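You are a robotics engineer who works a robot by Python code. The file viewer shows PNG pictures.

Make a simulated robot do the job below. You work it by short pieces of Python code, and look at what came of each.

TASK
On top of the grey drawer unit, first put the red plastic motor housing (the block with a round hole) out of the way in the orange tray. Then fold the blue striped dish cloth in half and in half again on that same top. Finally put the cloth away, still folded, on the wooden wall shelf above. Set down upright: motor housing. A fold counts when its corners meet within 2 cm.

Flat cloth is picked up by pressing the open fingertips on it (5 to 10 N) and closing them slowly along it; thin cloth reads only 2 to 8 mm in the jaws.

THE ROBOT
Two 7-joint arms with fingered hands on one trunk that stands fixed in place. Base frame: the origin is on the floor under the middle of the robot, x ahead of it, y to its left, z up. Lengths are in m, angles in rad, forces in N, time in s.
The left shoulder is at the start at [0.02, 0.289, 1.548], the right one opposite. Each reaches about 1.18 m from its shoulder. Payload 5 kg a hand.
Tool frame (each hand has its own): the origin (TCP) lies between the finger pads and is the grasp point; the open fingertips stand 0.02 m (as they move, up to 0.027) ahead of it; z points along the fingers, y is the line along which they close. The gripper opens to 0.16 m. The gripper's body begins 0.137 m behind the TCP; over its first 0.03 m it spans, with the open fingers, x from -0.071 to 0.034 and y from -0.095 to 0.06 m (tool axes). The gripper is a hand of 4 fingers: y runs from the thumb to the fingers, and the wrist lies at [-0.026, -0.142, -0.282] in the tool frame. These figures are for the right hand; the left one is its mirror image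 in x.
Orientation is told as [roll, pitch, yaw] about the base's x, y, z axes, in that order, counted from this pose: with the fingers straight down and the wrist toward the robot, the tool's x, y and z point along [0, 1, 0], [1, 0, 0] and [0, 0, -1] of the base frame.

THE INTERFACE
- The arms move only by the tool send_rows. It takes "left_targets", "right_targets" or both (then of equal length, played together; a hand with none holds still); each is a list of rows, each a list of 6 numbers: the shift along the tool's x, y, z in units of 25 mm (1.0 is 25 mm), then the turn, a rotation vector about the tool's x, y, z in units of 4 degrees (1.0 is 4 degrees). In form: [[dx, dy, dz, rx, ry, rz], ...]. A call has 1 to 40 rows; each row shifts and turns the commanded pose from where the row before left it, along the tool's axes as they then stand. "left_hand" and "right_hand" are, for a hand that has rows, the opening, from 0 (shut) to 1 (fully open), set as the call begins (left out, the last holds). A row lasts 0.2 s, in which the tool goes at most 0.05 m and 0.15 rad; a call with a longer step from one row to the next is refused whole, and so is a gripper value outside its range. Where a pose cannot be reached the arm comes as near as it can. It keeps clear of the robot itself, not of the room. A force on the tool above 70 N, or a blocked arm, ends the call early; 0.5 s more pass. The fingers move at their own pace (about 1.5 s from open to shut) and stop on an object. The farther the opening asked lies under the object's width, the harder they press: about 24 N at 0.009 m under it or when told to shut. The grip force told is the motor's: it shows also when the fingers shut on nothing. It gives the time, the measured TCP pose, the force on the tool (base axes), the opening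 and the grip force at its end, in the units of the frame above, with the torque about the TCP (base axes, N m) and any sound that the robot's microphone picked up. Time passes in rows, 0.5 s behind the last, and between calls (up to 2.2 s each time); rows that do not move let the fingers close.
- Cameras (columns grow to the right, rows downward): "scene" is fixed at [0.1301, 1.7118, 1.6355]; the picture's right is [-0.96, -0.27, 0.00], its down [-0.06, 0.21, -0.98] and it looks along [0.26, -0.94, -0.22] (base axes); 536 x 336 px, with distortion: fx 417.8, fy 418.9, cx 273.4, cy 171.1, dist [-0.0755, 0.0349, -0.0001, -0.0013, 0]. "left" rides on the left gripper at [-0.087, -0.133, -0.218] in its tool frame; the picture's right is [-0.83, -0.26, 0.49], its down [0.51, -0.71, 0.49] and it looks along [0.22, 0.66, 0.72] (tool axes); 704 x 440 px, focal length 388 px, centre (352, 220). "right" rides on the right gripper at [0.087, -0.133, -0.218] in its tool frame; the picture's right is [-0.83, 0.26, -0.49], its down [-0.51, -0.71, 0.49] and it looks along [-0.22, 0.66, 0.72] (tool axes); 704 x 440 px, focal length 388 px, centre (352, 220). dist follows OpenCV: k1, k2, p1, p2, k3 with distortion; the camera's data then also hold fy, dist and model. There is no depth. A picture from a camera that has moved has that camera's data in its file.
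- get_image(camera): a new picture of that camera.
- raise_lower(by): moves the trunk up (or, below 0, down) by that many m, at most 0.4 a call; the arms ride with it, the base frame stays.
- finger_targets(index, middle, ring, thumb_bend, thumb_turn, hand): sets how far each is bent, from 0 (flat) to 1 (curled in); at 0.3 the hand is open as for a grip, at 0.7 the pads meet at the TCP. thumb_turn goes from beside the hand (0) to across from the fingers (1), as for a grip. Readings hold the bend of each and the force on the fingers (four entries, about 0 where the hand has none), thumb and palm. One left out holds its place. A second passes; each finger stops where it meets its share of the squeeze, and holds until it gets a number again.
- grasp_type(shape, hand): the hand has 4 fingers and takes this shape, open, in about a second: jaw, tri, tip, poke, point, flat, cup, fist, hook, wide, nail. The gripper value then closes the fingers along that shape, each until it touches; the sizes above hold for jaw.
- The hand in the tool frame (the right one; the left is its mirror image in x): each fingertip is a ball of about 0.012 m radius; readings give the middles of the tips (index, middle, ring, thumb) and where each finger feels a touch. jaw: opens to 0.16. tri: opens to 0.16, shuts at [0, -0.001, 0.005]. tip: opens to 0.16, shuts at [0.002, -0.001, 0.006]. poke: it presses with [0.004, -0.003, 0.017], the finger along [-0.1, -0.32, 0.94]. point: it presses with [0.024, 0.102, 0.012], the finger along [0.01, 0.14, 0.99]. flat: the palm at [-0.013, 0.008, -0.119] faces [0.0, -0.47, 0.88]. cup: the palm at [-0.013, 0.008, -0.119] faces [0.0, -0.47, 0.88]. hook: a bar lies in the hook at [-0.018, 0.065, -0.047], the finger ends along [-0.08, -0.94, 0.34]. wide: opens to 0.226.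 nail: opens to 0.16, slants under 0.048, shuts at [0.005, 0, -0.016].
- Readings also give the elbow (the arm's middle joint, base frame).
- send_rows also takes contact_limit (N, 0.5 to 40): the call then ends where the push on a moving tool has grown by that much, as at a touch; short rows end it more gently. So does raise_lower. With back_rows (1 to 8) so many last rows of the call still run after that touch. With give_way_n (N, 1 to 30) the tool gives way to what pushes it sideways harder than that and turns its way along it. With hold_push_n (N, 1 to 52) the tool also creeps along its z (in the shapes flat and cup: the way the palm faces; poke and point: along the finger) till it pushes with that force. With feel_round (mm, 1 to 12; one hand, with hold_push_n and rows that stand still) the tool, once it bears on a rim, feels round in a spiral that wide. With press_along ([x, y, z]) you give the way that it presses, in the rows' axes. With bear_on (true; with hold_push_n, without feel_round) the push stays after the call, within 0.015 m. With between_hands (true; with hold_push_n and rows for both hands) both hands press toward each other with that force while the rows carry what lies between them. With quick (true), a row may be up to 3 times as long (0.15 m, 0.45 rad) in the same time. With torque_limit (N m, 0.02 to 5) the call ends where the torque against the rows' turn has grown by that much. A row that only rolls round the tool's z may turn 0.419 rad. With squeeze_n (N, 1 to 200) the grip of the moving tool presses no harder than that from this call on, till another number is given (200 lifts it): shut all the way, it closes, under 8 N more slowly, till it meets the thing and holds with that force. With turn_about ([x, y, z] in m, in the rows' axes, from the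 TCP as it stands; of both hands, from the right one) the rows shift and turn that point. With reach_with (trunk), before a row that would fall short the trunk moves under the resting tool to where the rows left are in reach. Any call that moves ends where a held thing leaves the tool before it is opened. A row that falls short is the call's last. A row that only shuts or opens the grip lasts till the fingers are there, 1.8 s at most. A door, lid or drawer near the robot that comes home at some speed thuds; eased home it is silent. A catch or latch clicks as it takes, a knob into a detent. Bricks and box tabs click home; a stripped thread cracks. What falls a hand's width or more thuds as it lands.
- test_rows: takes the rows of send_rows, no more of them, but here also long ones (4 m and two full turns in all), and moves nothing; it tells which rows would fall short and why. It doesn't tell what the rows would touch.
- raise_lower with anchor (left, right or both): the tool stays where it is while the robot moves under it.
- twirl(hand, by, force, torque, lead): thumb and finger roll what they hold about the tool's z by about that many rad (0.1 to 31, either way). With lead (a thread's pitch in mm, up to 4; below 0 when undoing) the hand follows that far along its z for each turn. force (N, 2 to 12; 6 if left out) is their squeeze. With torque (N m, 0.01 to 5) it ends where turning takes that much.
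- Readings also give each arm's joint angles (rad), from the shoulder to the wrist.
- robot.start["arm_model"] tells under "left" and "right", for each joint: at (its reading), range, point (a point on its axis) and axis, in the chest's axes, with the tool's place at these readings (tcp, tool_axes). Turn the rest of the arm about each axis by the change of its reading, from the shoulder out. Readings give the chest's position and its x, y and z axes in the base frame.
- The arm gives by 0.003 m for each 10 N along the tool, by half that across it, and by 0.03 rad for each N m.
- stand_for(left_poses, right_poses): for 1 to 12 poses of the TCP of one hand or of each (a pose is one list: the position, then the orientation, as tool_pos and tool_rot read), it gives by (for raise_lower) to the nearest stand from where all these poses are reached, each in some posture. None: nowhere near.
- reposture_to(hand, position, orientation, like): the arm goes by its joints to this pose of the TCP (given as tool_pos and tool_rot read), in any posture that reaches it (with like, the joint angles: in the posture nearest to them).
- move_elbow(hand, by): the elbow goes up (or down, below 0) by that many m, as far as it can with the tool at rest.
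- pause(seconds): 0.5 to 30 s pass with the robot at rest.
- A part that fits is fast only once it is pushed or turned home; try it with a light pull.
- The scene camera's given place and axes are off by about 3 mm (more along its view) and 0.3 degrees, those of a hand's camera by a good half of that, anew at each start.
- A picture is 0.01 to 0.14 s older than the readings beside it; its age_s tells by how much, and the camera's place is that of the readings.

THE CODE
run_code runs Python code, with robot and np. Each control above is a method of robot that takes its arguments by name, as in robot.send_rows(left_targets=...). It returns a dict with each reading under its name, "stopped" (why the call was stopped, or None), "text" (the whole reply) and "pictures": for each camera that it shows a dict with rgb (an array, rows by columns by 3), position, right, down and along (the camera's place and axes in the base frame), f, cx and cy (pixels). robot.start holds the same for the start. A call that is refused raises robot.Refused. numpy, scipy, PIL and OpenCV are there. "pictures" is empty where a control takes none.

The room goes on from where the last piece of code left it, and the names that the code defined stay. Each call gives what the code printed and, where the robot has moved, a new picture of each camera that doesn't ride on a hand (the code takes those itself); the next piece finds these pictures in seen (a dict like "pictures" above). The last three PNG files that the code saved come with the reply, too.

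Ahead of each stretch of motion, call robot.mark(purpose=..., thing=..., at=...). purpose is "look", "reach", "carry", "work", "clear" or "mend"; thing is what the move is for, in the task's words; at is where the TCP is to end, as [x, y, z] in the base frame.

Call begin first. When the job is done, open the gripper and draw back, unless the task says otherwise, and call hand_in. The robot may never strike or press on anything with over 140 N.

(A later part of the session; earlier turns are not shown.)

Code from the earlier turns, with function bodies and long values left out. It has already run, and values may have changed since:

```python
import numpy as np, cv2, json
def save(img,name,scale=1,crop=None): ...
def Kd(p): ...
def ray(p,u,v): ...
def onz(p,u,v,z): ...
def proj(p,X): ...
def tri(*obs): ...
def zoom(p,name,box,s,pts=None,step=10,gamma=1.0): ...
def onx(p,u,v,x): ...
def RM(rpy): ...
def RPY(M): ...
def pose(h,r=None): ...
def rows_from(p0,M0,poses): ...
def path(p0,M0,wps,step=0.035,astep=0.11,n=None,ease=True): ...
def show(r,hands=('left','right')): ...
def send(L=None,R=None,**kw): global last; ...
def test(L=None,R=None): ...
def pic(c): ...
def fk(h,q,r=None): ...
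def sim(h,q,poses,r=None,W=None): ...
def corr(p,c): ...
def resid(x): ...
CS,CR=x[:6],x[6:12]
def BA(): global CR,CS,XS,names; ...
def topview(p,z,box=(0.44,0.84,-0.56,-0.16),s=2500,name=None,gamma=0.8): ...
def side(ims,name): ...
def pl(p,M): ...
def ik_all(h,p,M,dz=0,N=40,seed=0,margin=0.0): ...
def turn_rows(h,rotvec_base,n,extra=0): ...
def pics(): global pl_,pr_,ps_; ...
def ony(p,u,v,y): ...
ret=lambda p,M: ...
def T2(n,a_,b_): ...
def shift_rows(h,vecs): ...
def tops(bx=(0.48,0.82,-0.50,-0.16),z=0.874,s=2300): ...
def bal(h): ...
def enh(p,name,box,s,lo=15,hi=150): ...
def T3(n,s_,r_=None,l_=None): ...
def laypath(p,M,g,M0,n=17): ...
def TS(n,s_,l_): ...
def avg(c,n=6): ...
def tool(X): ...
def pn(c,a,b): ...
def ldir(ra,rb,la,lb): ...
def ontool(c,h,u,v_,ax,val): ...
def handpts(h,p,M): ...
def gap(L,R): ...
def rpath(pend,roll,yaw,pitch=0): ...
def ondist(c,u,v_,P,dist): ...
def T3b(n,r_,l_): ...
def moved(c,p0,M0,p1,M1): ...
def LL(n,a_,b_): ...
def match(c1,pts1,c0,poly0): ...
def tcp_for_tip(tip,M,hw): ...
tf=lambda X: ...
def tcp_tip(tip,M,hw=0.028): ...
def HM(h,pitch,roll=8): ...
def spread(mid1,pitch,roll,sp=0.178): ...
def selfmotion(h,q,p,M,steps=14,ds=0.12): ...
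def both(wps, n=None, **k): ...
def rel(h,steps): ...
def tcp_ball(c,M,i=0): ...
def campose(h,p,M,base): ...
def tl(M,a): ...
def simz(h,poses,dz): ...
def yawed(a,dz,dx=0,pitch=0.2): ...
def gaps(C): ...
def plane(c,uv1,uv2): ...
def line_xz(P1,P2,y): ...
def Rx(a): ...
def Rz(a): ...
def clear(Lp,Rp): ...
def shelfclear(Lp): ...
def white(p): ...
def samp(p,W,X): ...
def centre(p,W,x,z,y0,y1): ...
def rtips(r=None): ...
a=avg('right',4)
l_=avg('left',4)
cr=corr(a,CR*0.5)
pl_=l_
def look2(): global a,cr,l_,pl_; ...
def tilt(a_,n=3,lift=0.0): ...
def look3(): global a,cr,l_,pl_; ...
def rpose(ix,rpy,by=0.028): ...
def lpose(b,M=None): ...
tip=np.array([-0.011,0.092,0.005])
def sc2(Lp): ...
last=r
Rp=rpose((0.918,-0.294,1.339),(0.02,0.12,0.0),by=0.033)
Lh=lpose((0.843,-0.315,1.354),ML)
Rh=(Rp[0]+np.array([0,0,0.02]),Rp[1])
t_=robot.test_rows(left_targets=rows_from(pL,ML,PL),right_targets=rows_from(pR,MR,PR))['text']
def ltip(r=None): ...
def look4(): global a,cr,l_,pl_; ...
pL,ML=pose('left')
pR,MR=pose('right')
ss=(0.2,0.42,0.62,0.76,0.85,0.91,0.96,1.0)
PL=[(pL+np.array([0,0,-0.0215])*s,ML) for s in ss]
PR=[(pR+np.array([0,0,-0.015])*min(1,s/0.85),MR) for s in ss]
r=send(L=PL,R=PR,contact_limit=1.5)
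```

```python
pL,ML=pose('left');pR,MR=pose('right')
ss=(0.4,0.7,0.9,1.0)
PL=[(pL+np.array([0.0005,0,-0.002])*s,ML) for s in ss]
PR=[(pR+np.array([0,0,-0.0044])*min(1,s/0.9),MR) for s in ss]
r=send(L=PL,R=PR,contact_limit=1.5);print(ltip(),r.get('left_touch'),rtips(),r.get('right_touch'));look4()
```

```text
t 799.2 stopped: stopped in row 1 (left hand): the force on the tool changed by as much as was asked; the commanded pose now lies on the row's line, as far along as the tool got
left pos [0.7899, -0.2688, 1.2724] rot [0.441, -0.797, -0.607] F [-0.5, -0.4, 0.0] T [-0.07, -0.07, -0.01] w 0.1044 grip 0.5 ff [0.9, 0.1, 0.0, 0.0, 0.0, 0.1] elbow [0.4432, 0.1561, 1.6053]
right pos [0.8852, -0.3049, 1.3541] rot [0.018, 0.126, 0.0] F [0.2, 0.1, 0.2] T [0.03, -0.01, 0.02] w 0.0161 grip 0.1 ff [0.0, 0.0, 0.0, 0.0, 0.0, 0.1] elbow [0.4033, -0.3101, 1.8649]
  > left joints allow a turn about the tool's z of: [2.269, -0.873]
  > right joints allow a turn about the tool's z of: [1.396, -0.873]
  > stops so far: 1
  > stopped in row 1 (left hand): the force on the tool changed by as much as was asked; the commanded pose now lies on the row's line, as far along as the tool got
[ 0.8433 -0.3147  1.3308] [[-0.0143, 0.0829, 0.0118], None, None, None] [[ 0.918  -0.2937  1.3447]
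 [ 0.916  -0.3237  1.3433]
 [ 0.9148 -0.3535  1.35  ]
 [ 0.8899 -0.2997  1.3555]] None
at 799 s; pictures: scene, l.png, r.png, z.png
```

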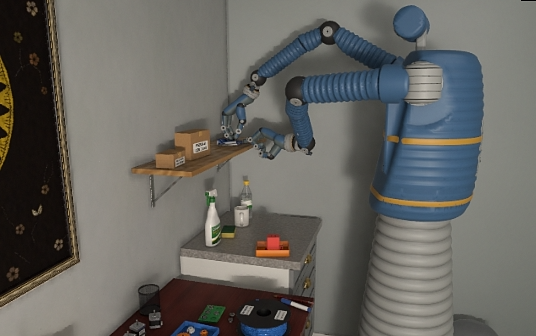

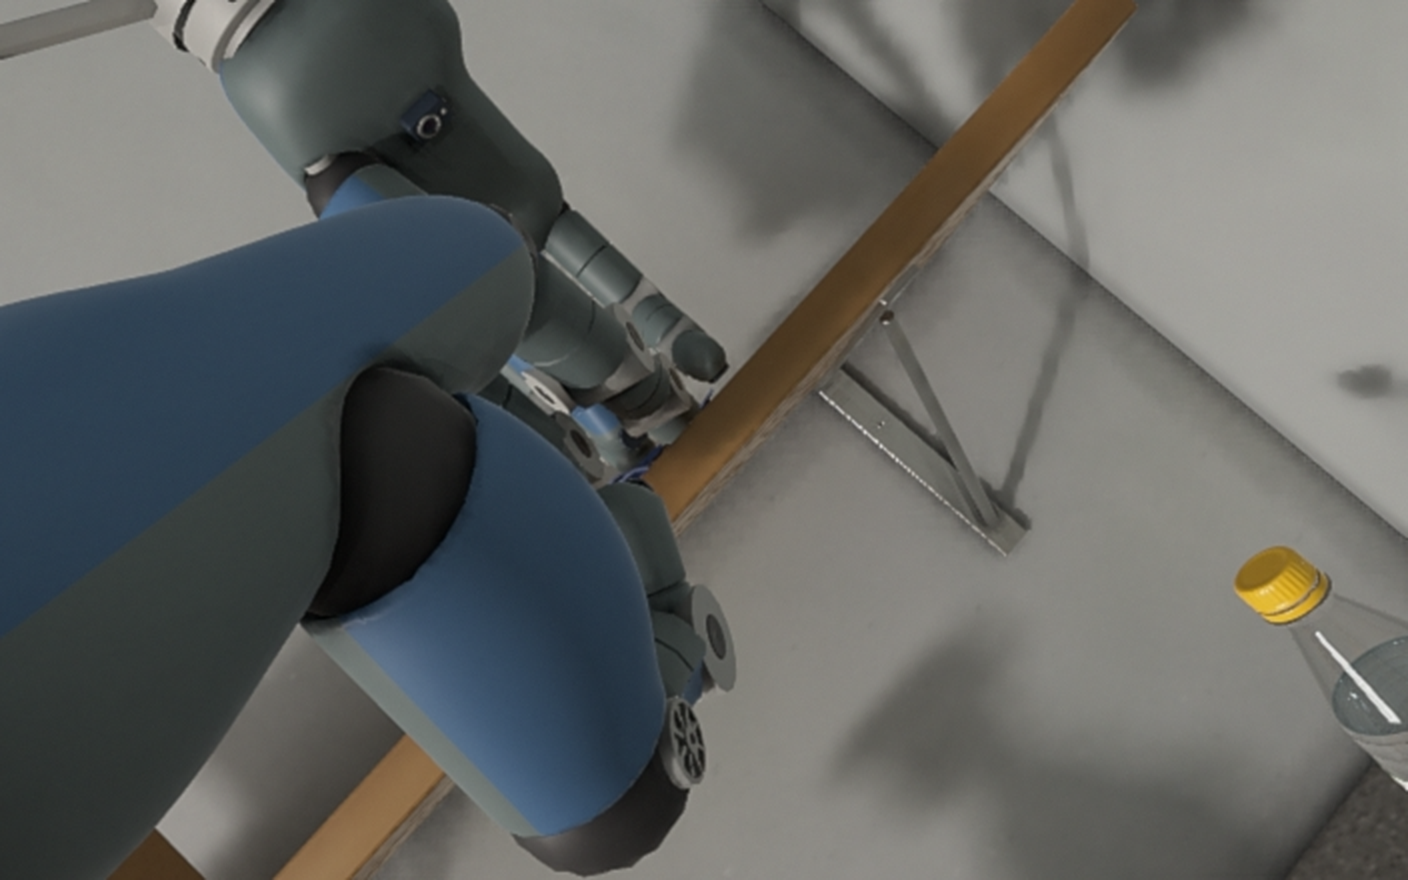

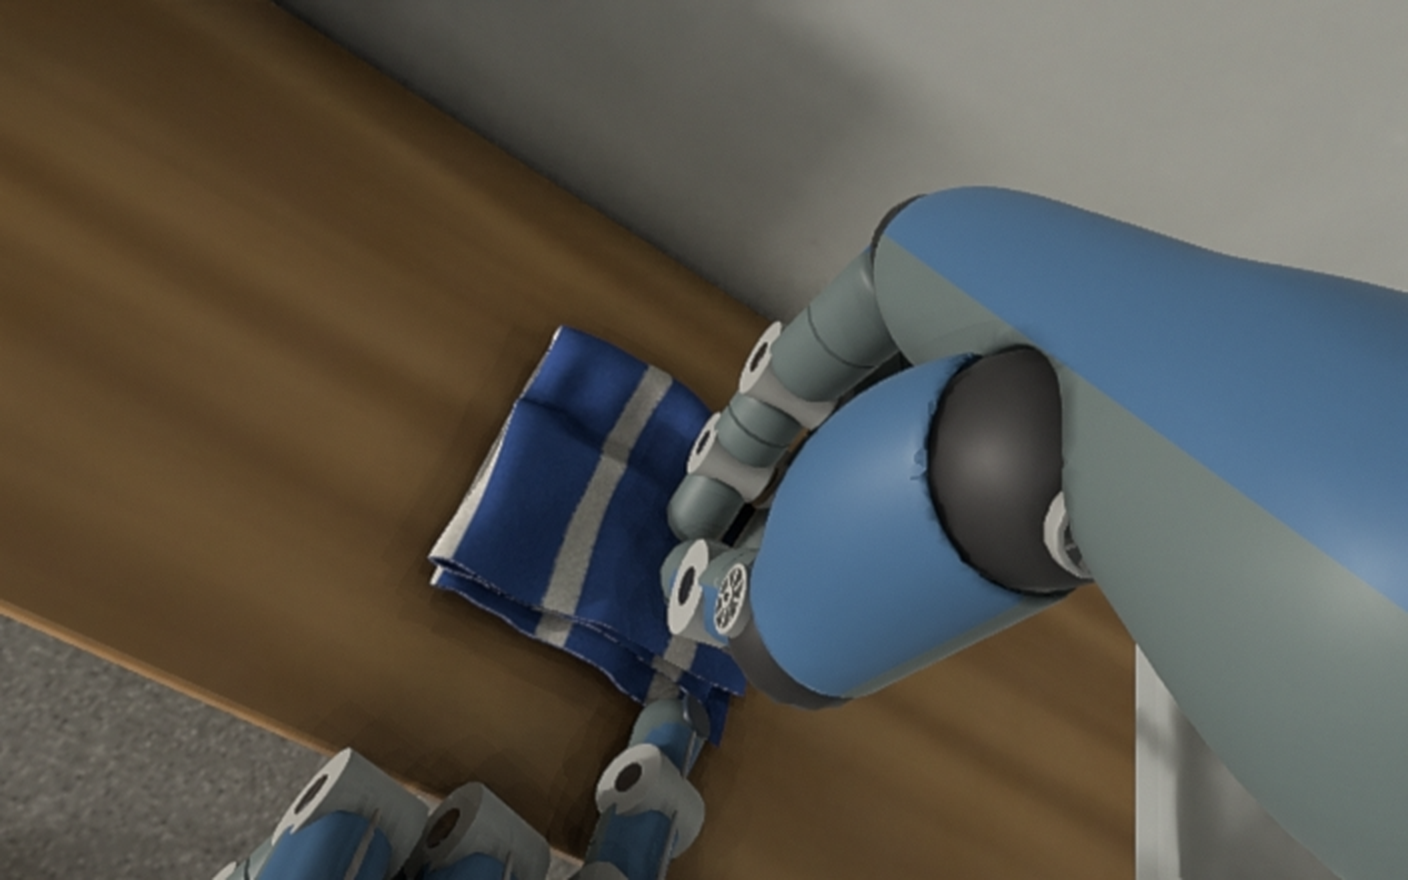

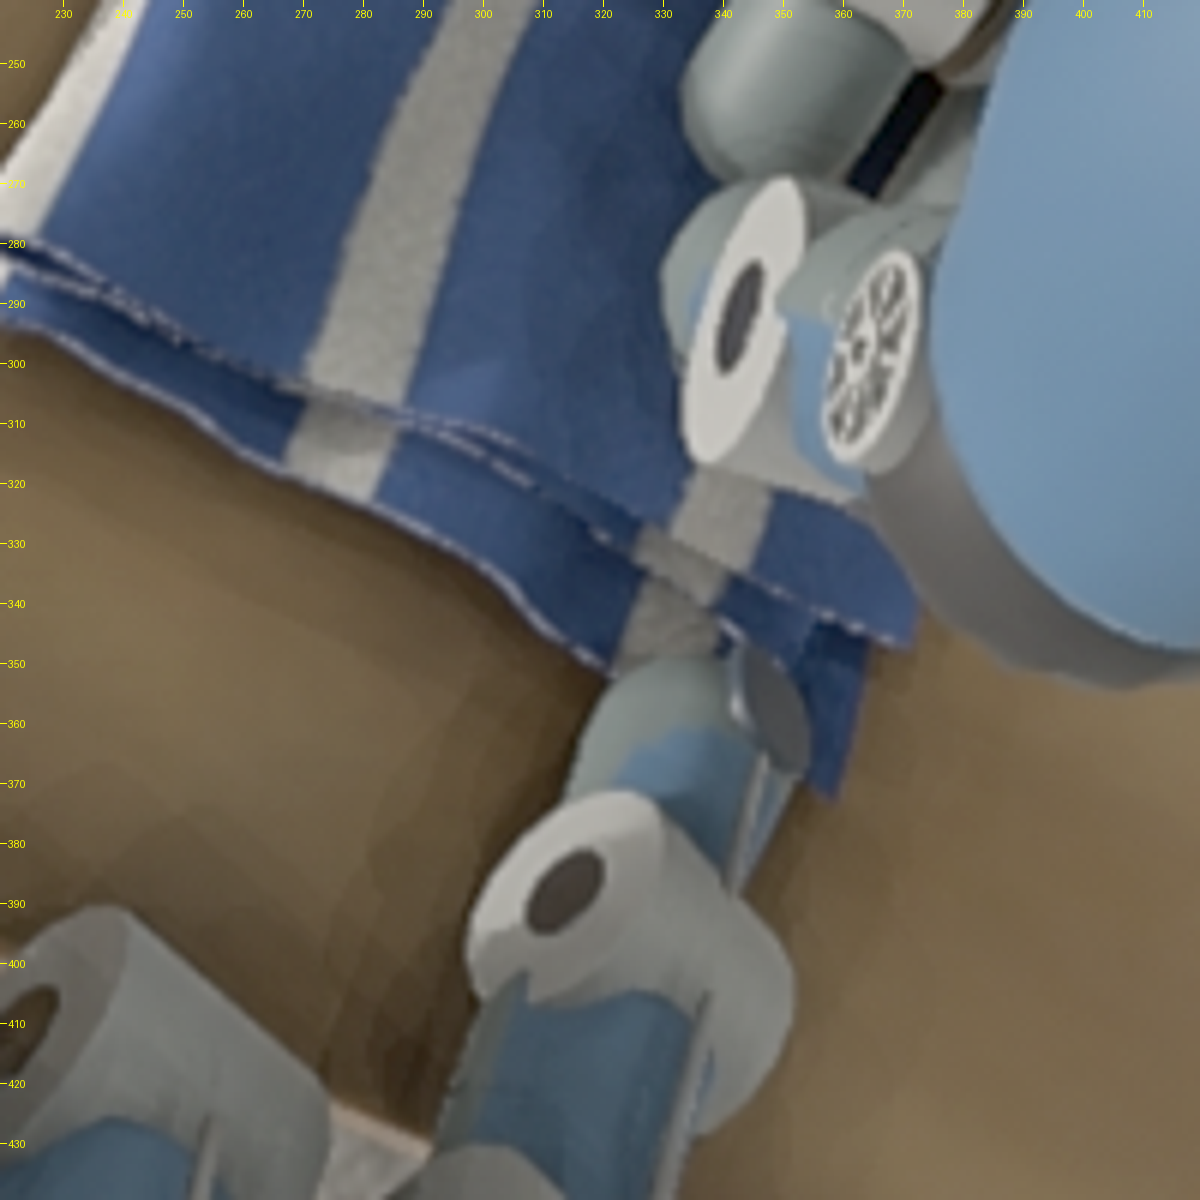

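```python
pR,MR=pose('right');B0=cr
D=[(0,-0.0025),(0,-0.0044),(-0.001,-0.0046),(-0.003,-0.0046),(-0.005,-0.0046),(-0.006,-0.0046)]
PR=[(pR+np.array([dx,0,dz]),MR) for dx,dz in D]
r=send(R=PR);print(ltip(),r['left_finger forces'],rtips(),r.get('right_touch'));look4()
```

```text
t 800.7 stopped: None
right pos [0.8796, -0.3041, 1.3502] rot [0.018, 0.124, 0.0] F [-0.2, 0.1, -0.1] T [-0.01, -0.01, -0.01] w 0.0161 grip 0.1 ff [0.1, 0.0, 0.0, 0.0, 0.0, 0.0] elbow [0.3992, -0.3134, 1.8649]
  > right joints allow a turn about the tool's z of: [1.396, -1.047]
  > stops so far: 1
[ 0.8437 -0.3152  1.3311] [0.1, 0.0, 0.0, 0.0, 0.0, 0.1] [[ 0.9124 -0.2929  1.3409]
 [ 0.9104 -0.3229  1.3395]
 [ 0.9092 -0.3527  1.3461]
 [ 0.8843 -0.2989  1.3516]] None
at 801 s; pictures: scene, l.png, r.png, z.png
```

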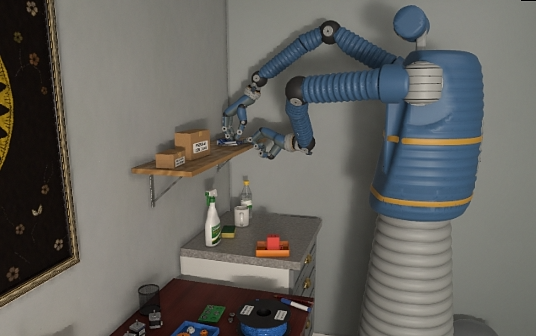

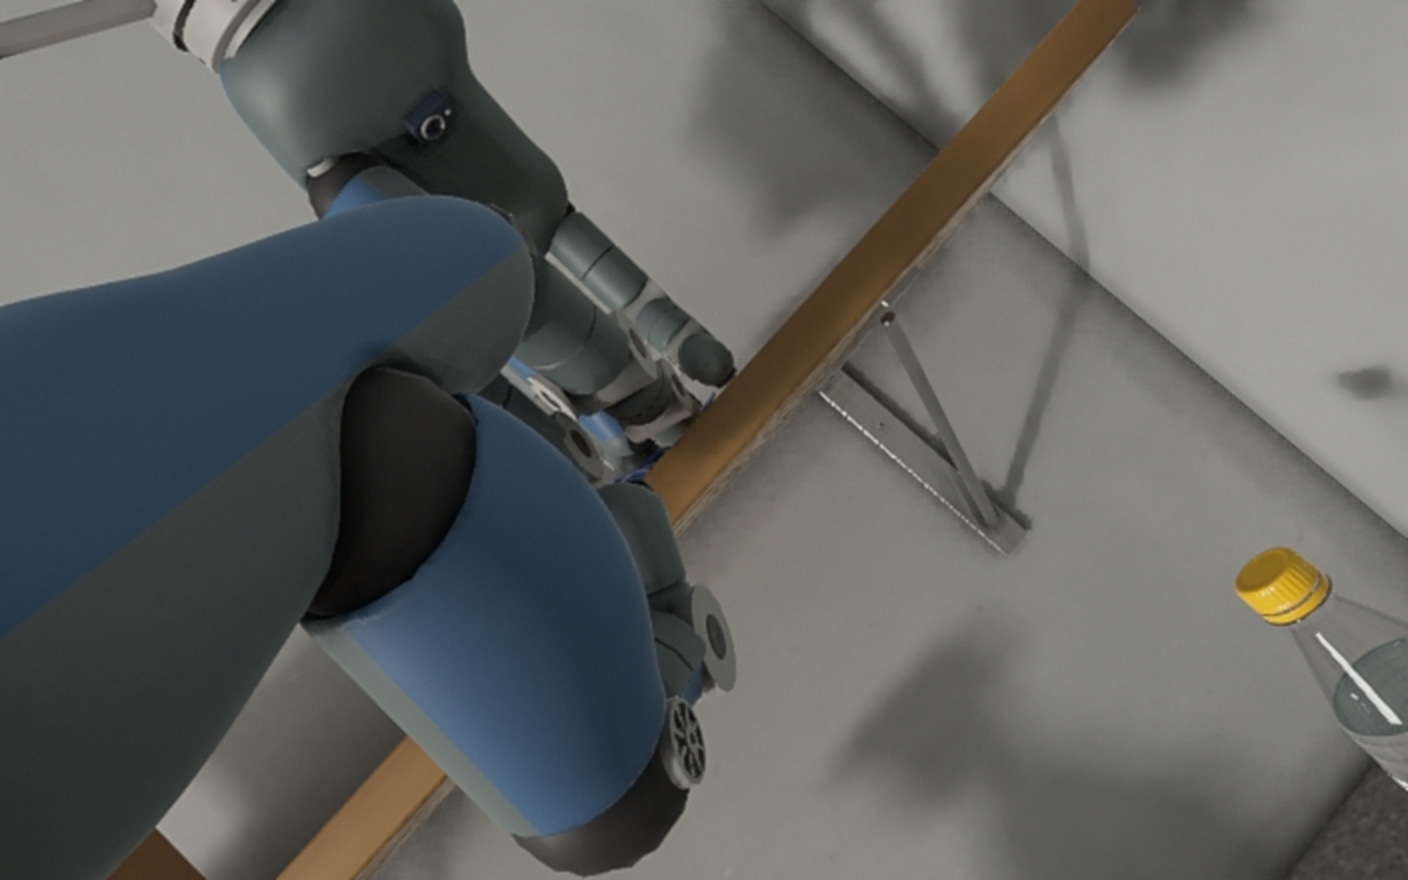

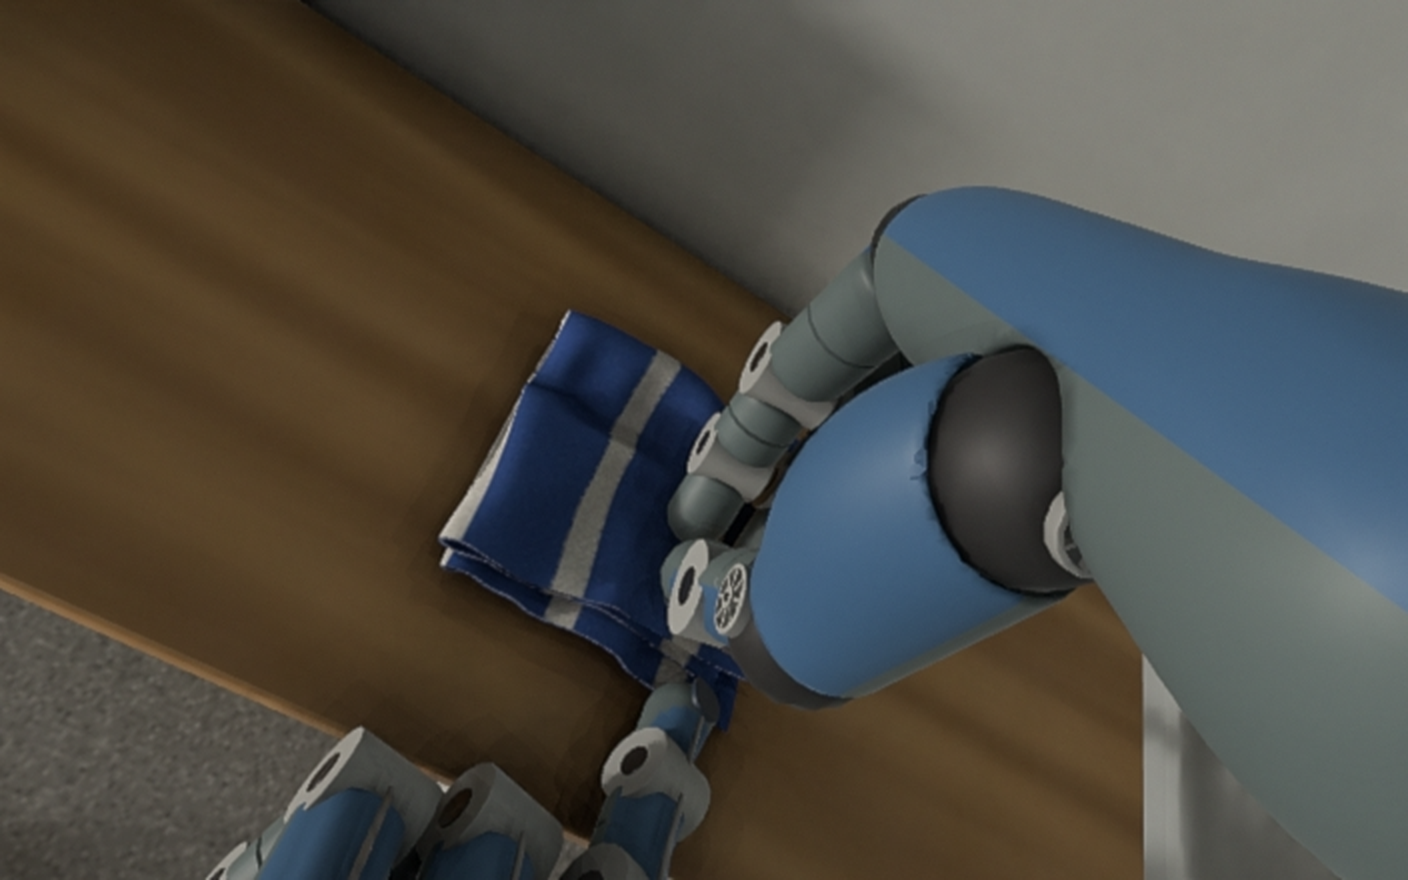

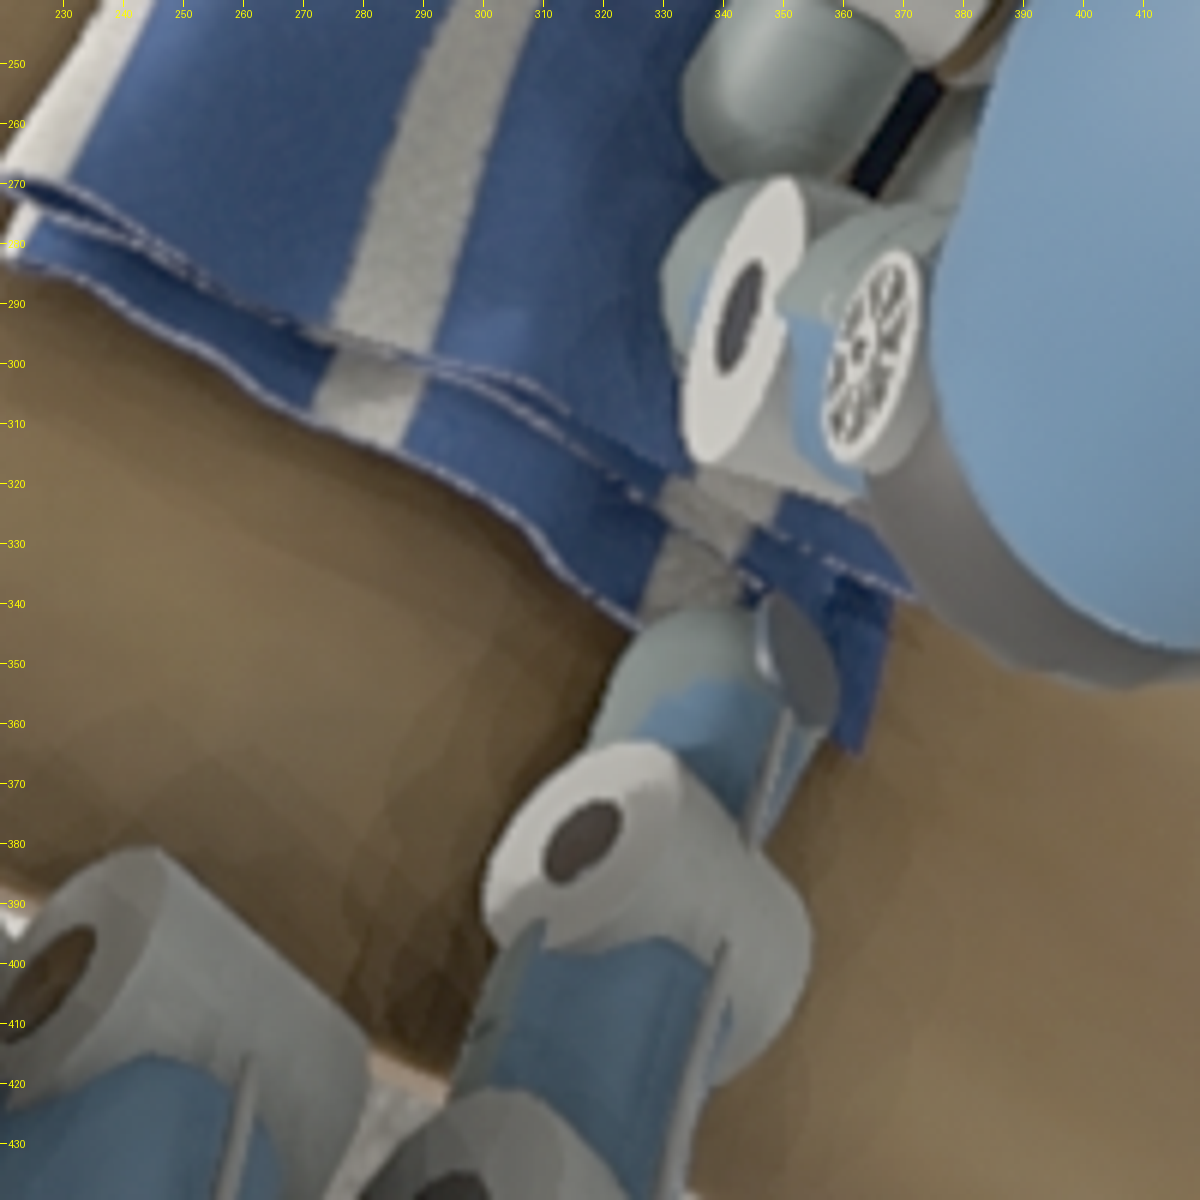

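```python
pR,MR=pose('right')
D=[(0.003,0),(0.005,0),(0.005,-0.0015),(0.0045,-0.0022),(0.003,-0.0022),(0.001,-0.0022),(-0.001,-0.0022),(-0.002,-0.0022)]
PR=[(pR+np.array([dx,0,dz]),MR) for dx,dz in D]
r=send(R=PR);print(ltip(),r['left_finger forces'],rtips(),r.get('right_touch'));look4()
```

```text
t 803.2 stopped: None
right pos [0.8769, -0.3053, 1.3484] rot [0.018, 0.124, 0.0] F [0.9, 0.6, 1.2] T [0.02, -0.03, 0.0] w 0.0161 grip 0.0 ff [0.0, 0.0, 0.1, 0.0, 0.1, 0.1] elbow [0.3973, -0.3137, 1.8681]
  > right joints allow a turn about the tool's z of: [1.396, -1.047]
  > stops so far: 1
[ 0.8443 -0.3162  1.3318] [0.0, 0.0, 0.0, 0.0, 0.0, 0.0] [[ 0.9097 -0.2941  1.3391]
 [ 0.9077 -0.3241  1.3377]
 [ 0.9065 -0.3539  1.3443]
 [ 0.8816 -0.3001  1.3498]] None
at 803 s; pictures: scene, l.png, r.png, z.png
```

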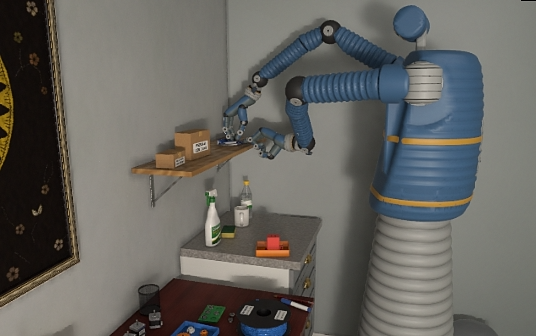

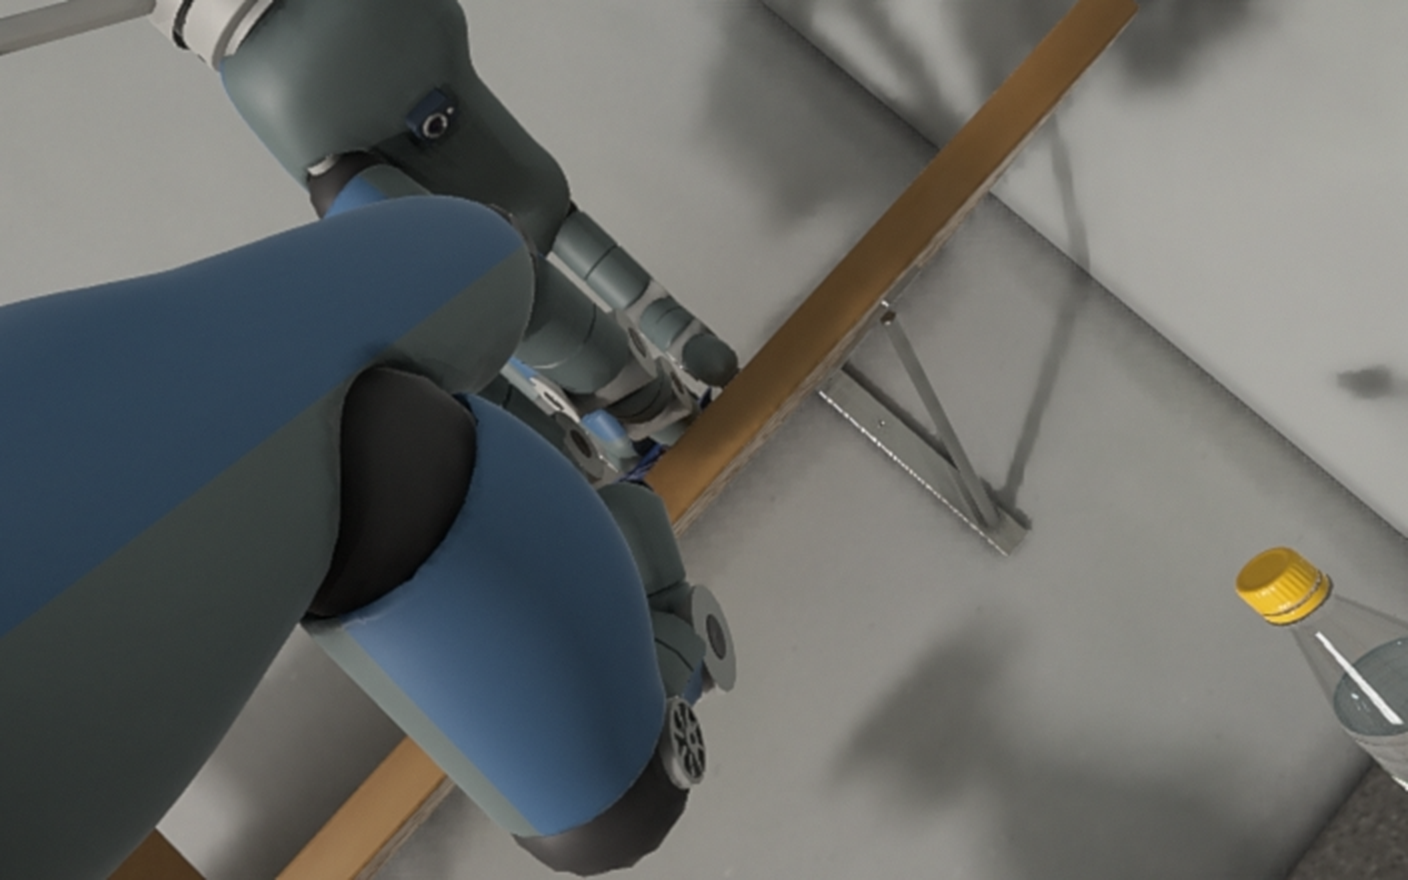

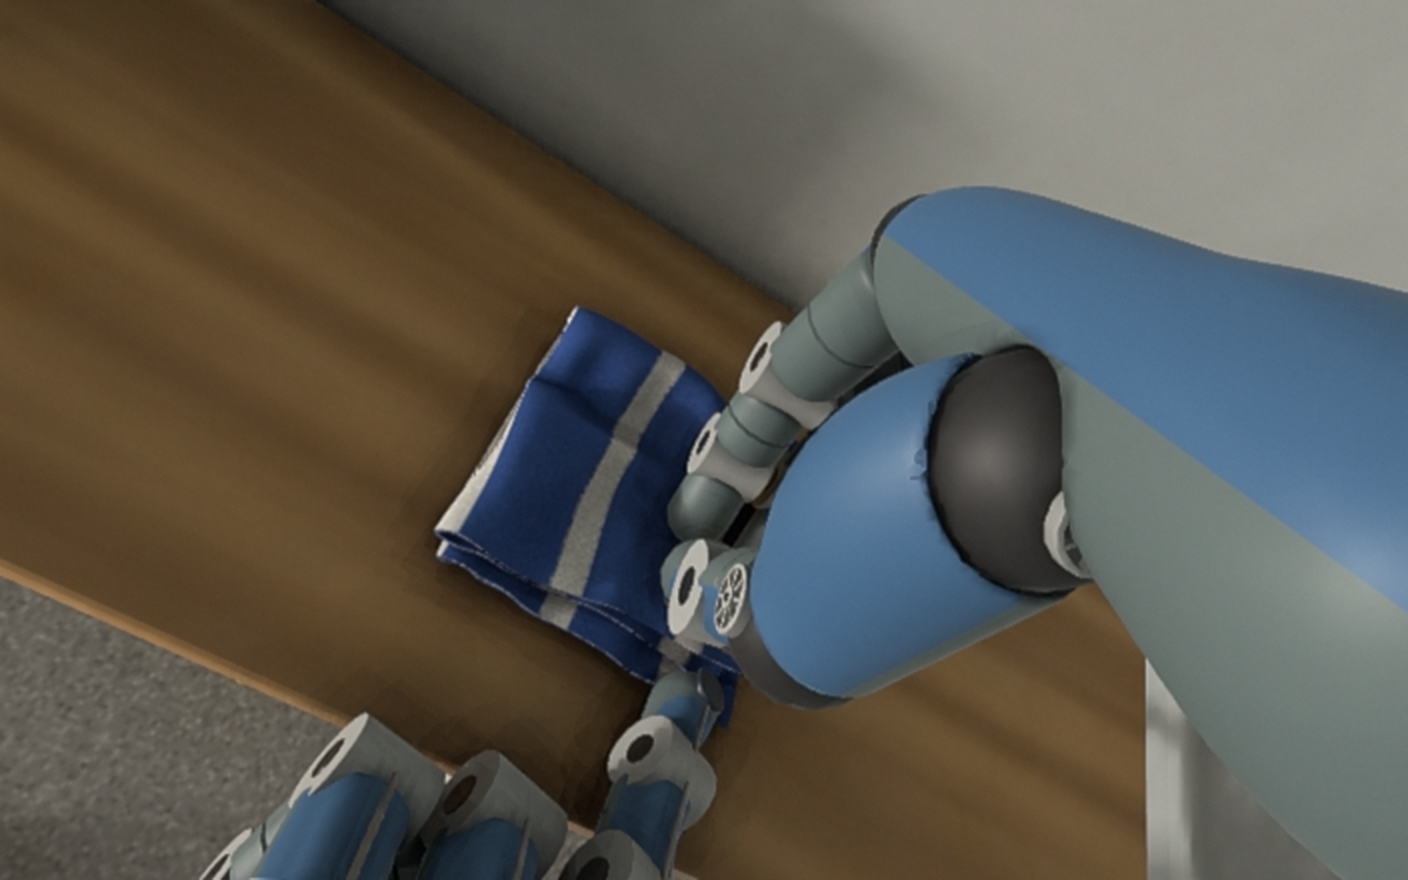

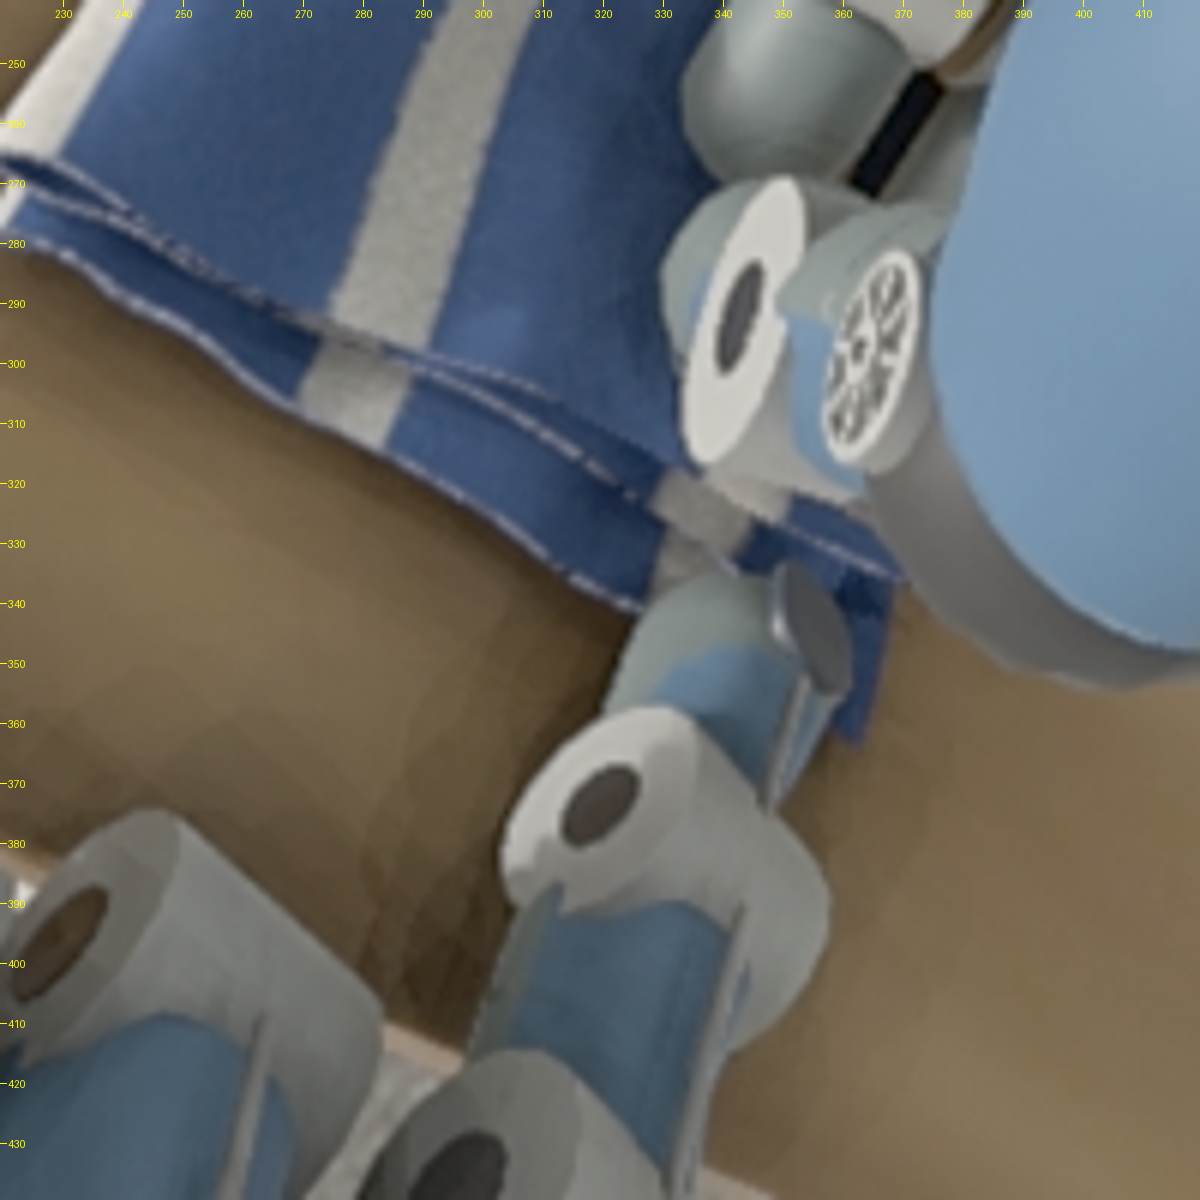

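```python
for nm,uv,z in (('low s2 left',(327.5,341.5),1.3215),('2nd s2 left',(328.5,324),1.325),('top s2 left',(336,318.5),1.328),('top s2 right',(350,326.5),1.328),('C1~',(371,336.5),1.328),('C4',(362.5,363.5),1.319),('low s1',(276,311),1.325),('top s1',(283,295.5),1.333)): print(nm,onz(cr,*uv,z))
print('before')
for nm,uv,z in (('low s2 left',(321.5,352.5),1.3215),('2nd s2 left',(325,332.5),1.325),('top s2 left',(331,329),1.328),('top s2 right',(344,335.5),1.328),('C1',(372,348.5),1.328),('C4',(358.5,373),1.319),('low s1',(274,321),1.325),('top s1',(279,305.5),1.333)): print(nm,onz(B0,*uv,z))
print(proj(cr,ltip()),clear(pose('left'),pose('right')))
zoom(a,'z.png',(305,305,385,375),14,gamma=0.55)
s_=avg('scene',8);zoom(s_,'z2.png',(205,112,275,157),18,gamma=0.7)
```

```text
low s2 left [ 0.8507 -0.3078  1.3215]
2nd s2 left [ 0.8609 -0.3029  1.325 ]
top s2 left [ 0.8659 -0.3058  1.328 ]
top s2 right [ 0.8654 -0.3177  1.328 ]
C1~ [ 0.866  -0.3354  1.328 ]
C4 [ 0.8486 -0.3392  1.319 ]
low s1 [ 0.8523 -0.2651  1.325 ]
top s1 [ 0.8612 -0.2637  1.333 ]
before
low s2 left [ 0.8522 -0.3076  1.3215]
2nd s2 left [ 0.8649 -0.3037  1.325 ]
top s2 left [ 0.8681 -0.3061  1.328 ]
top s2 right [ 0.8682 -0.317   1.328 ]
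C1 [ 0.8691 -0.3408  1.328 ]
C4 [ 0.8515 -0.3402  1.319 ]
low s1 [ 0.8561 -0.2669  1.325 ]
top s1 [ 0.8645 -0.2642  1.333 ]
[[340.7078 353.2743]] 0.013
at 803 s; pictures: z.png, z2.png
```

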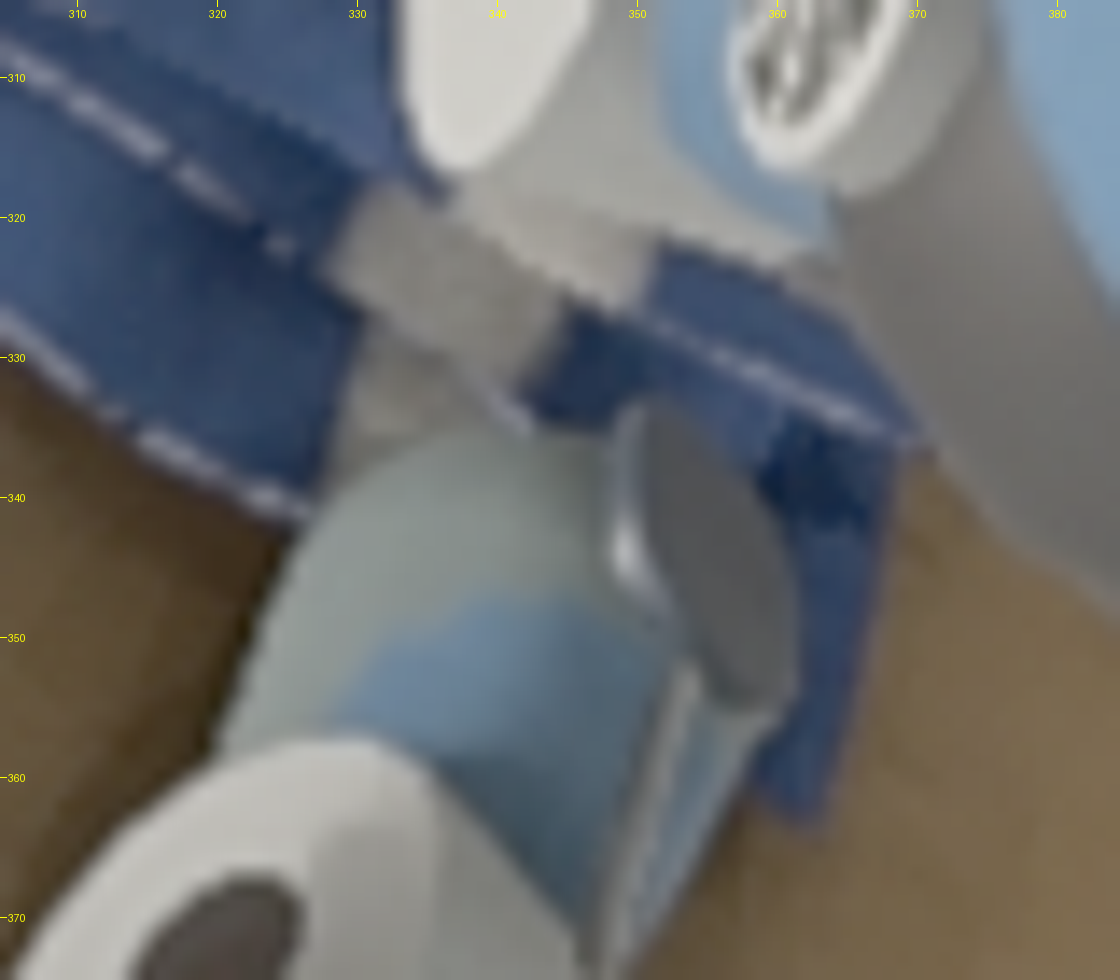

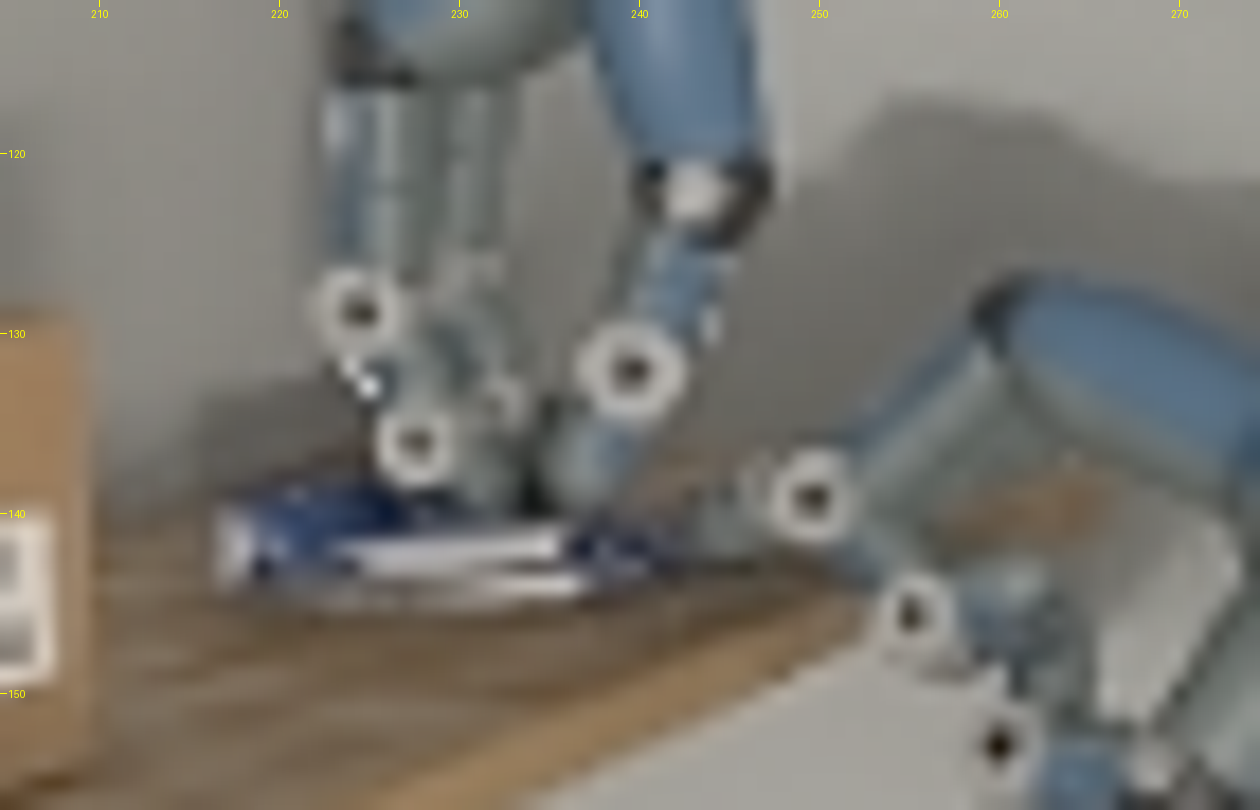

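```python
pR,MR=pose('right');B1=cr
D=[(-0.001,0),(-0.0025,0.0001),(-0.004,0.0002),(-0.0052,0.0003),(-0.006,0.0003)]
PR=[(pR+np.array([dx,0,dz]),MR) for dx,dz in D]
r=send(R=PR);print(ltip(),r['left_finger forces'],rtips(),r.get('right_touch'));look4()
zoom(a,'z.png',(260,270,390,380),9,gamma=0.55)
s_=avg('scene',8);zoom(s_,'z2.png',(205,112,275,157),18,gamma=0.7)
```

```text
t 804.4 stopped: None
right pos [0.8719, -0.3058, 1.348] rot [0.018, 0.124, 0.0] F [0.2, 0.2, 0.6] T [0.01, 0.01, -0.01] w 0.0161 grip 0.0 ff [0.1, 0.0, 0.0, 0.0, 0.0, 0.0] elbow [0.3963, -0.3131, 1.8737]
  > right joints allow a turn about the tool's z of: [1.396, -1.047]
  > stops so far: 1
[ 0.8444 -0.3162  1.3318] [0.0, 0.0, 0.0, 0.0, 0.0, 0.0] [[ 0.9047 -0.2946  1.3387]
 [ 0.9027 -0.3246  1.3373]
 [ 0.9015 -0.3544  1.3439]
 [ 0.8766 -0.3006  1.3494]] None
at 804 s; pictures: scene, r.png, z.png, z2.png
```

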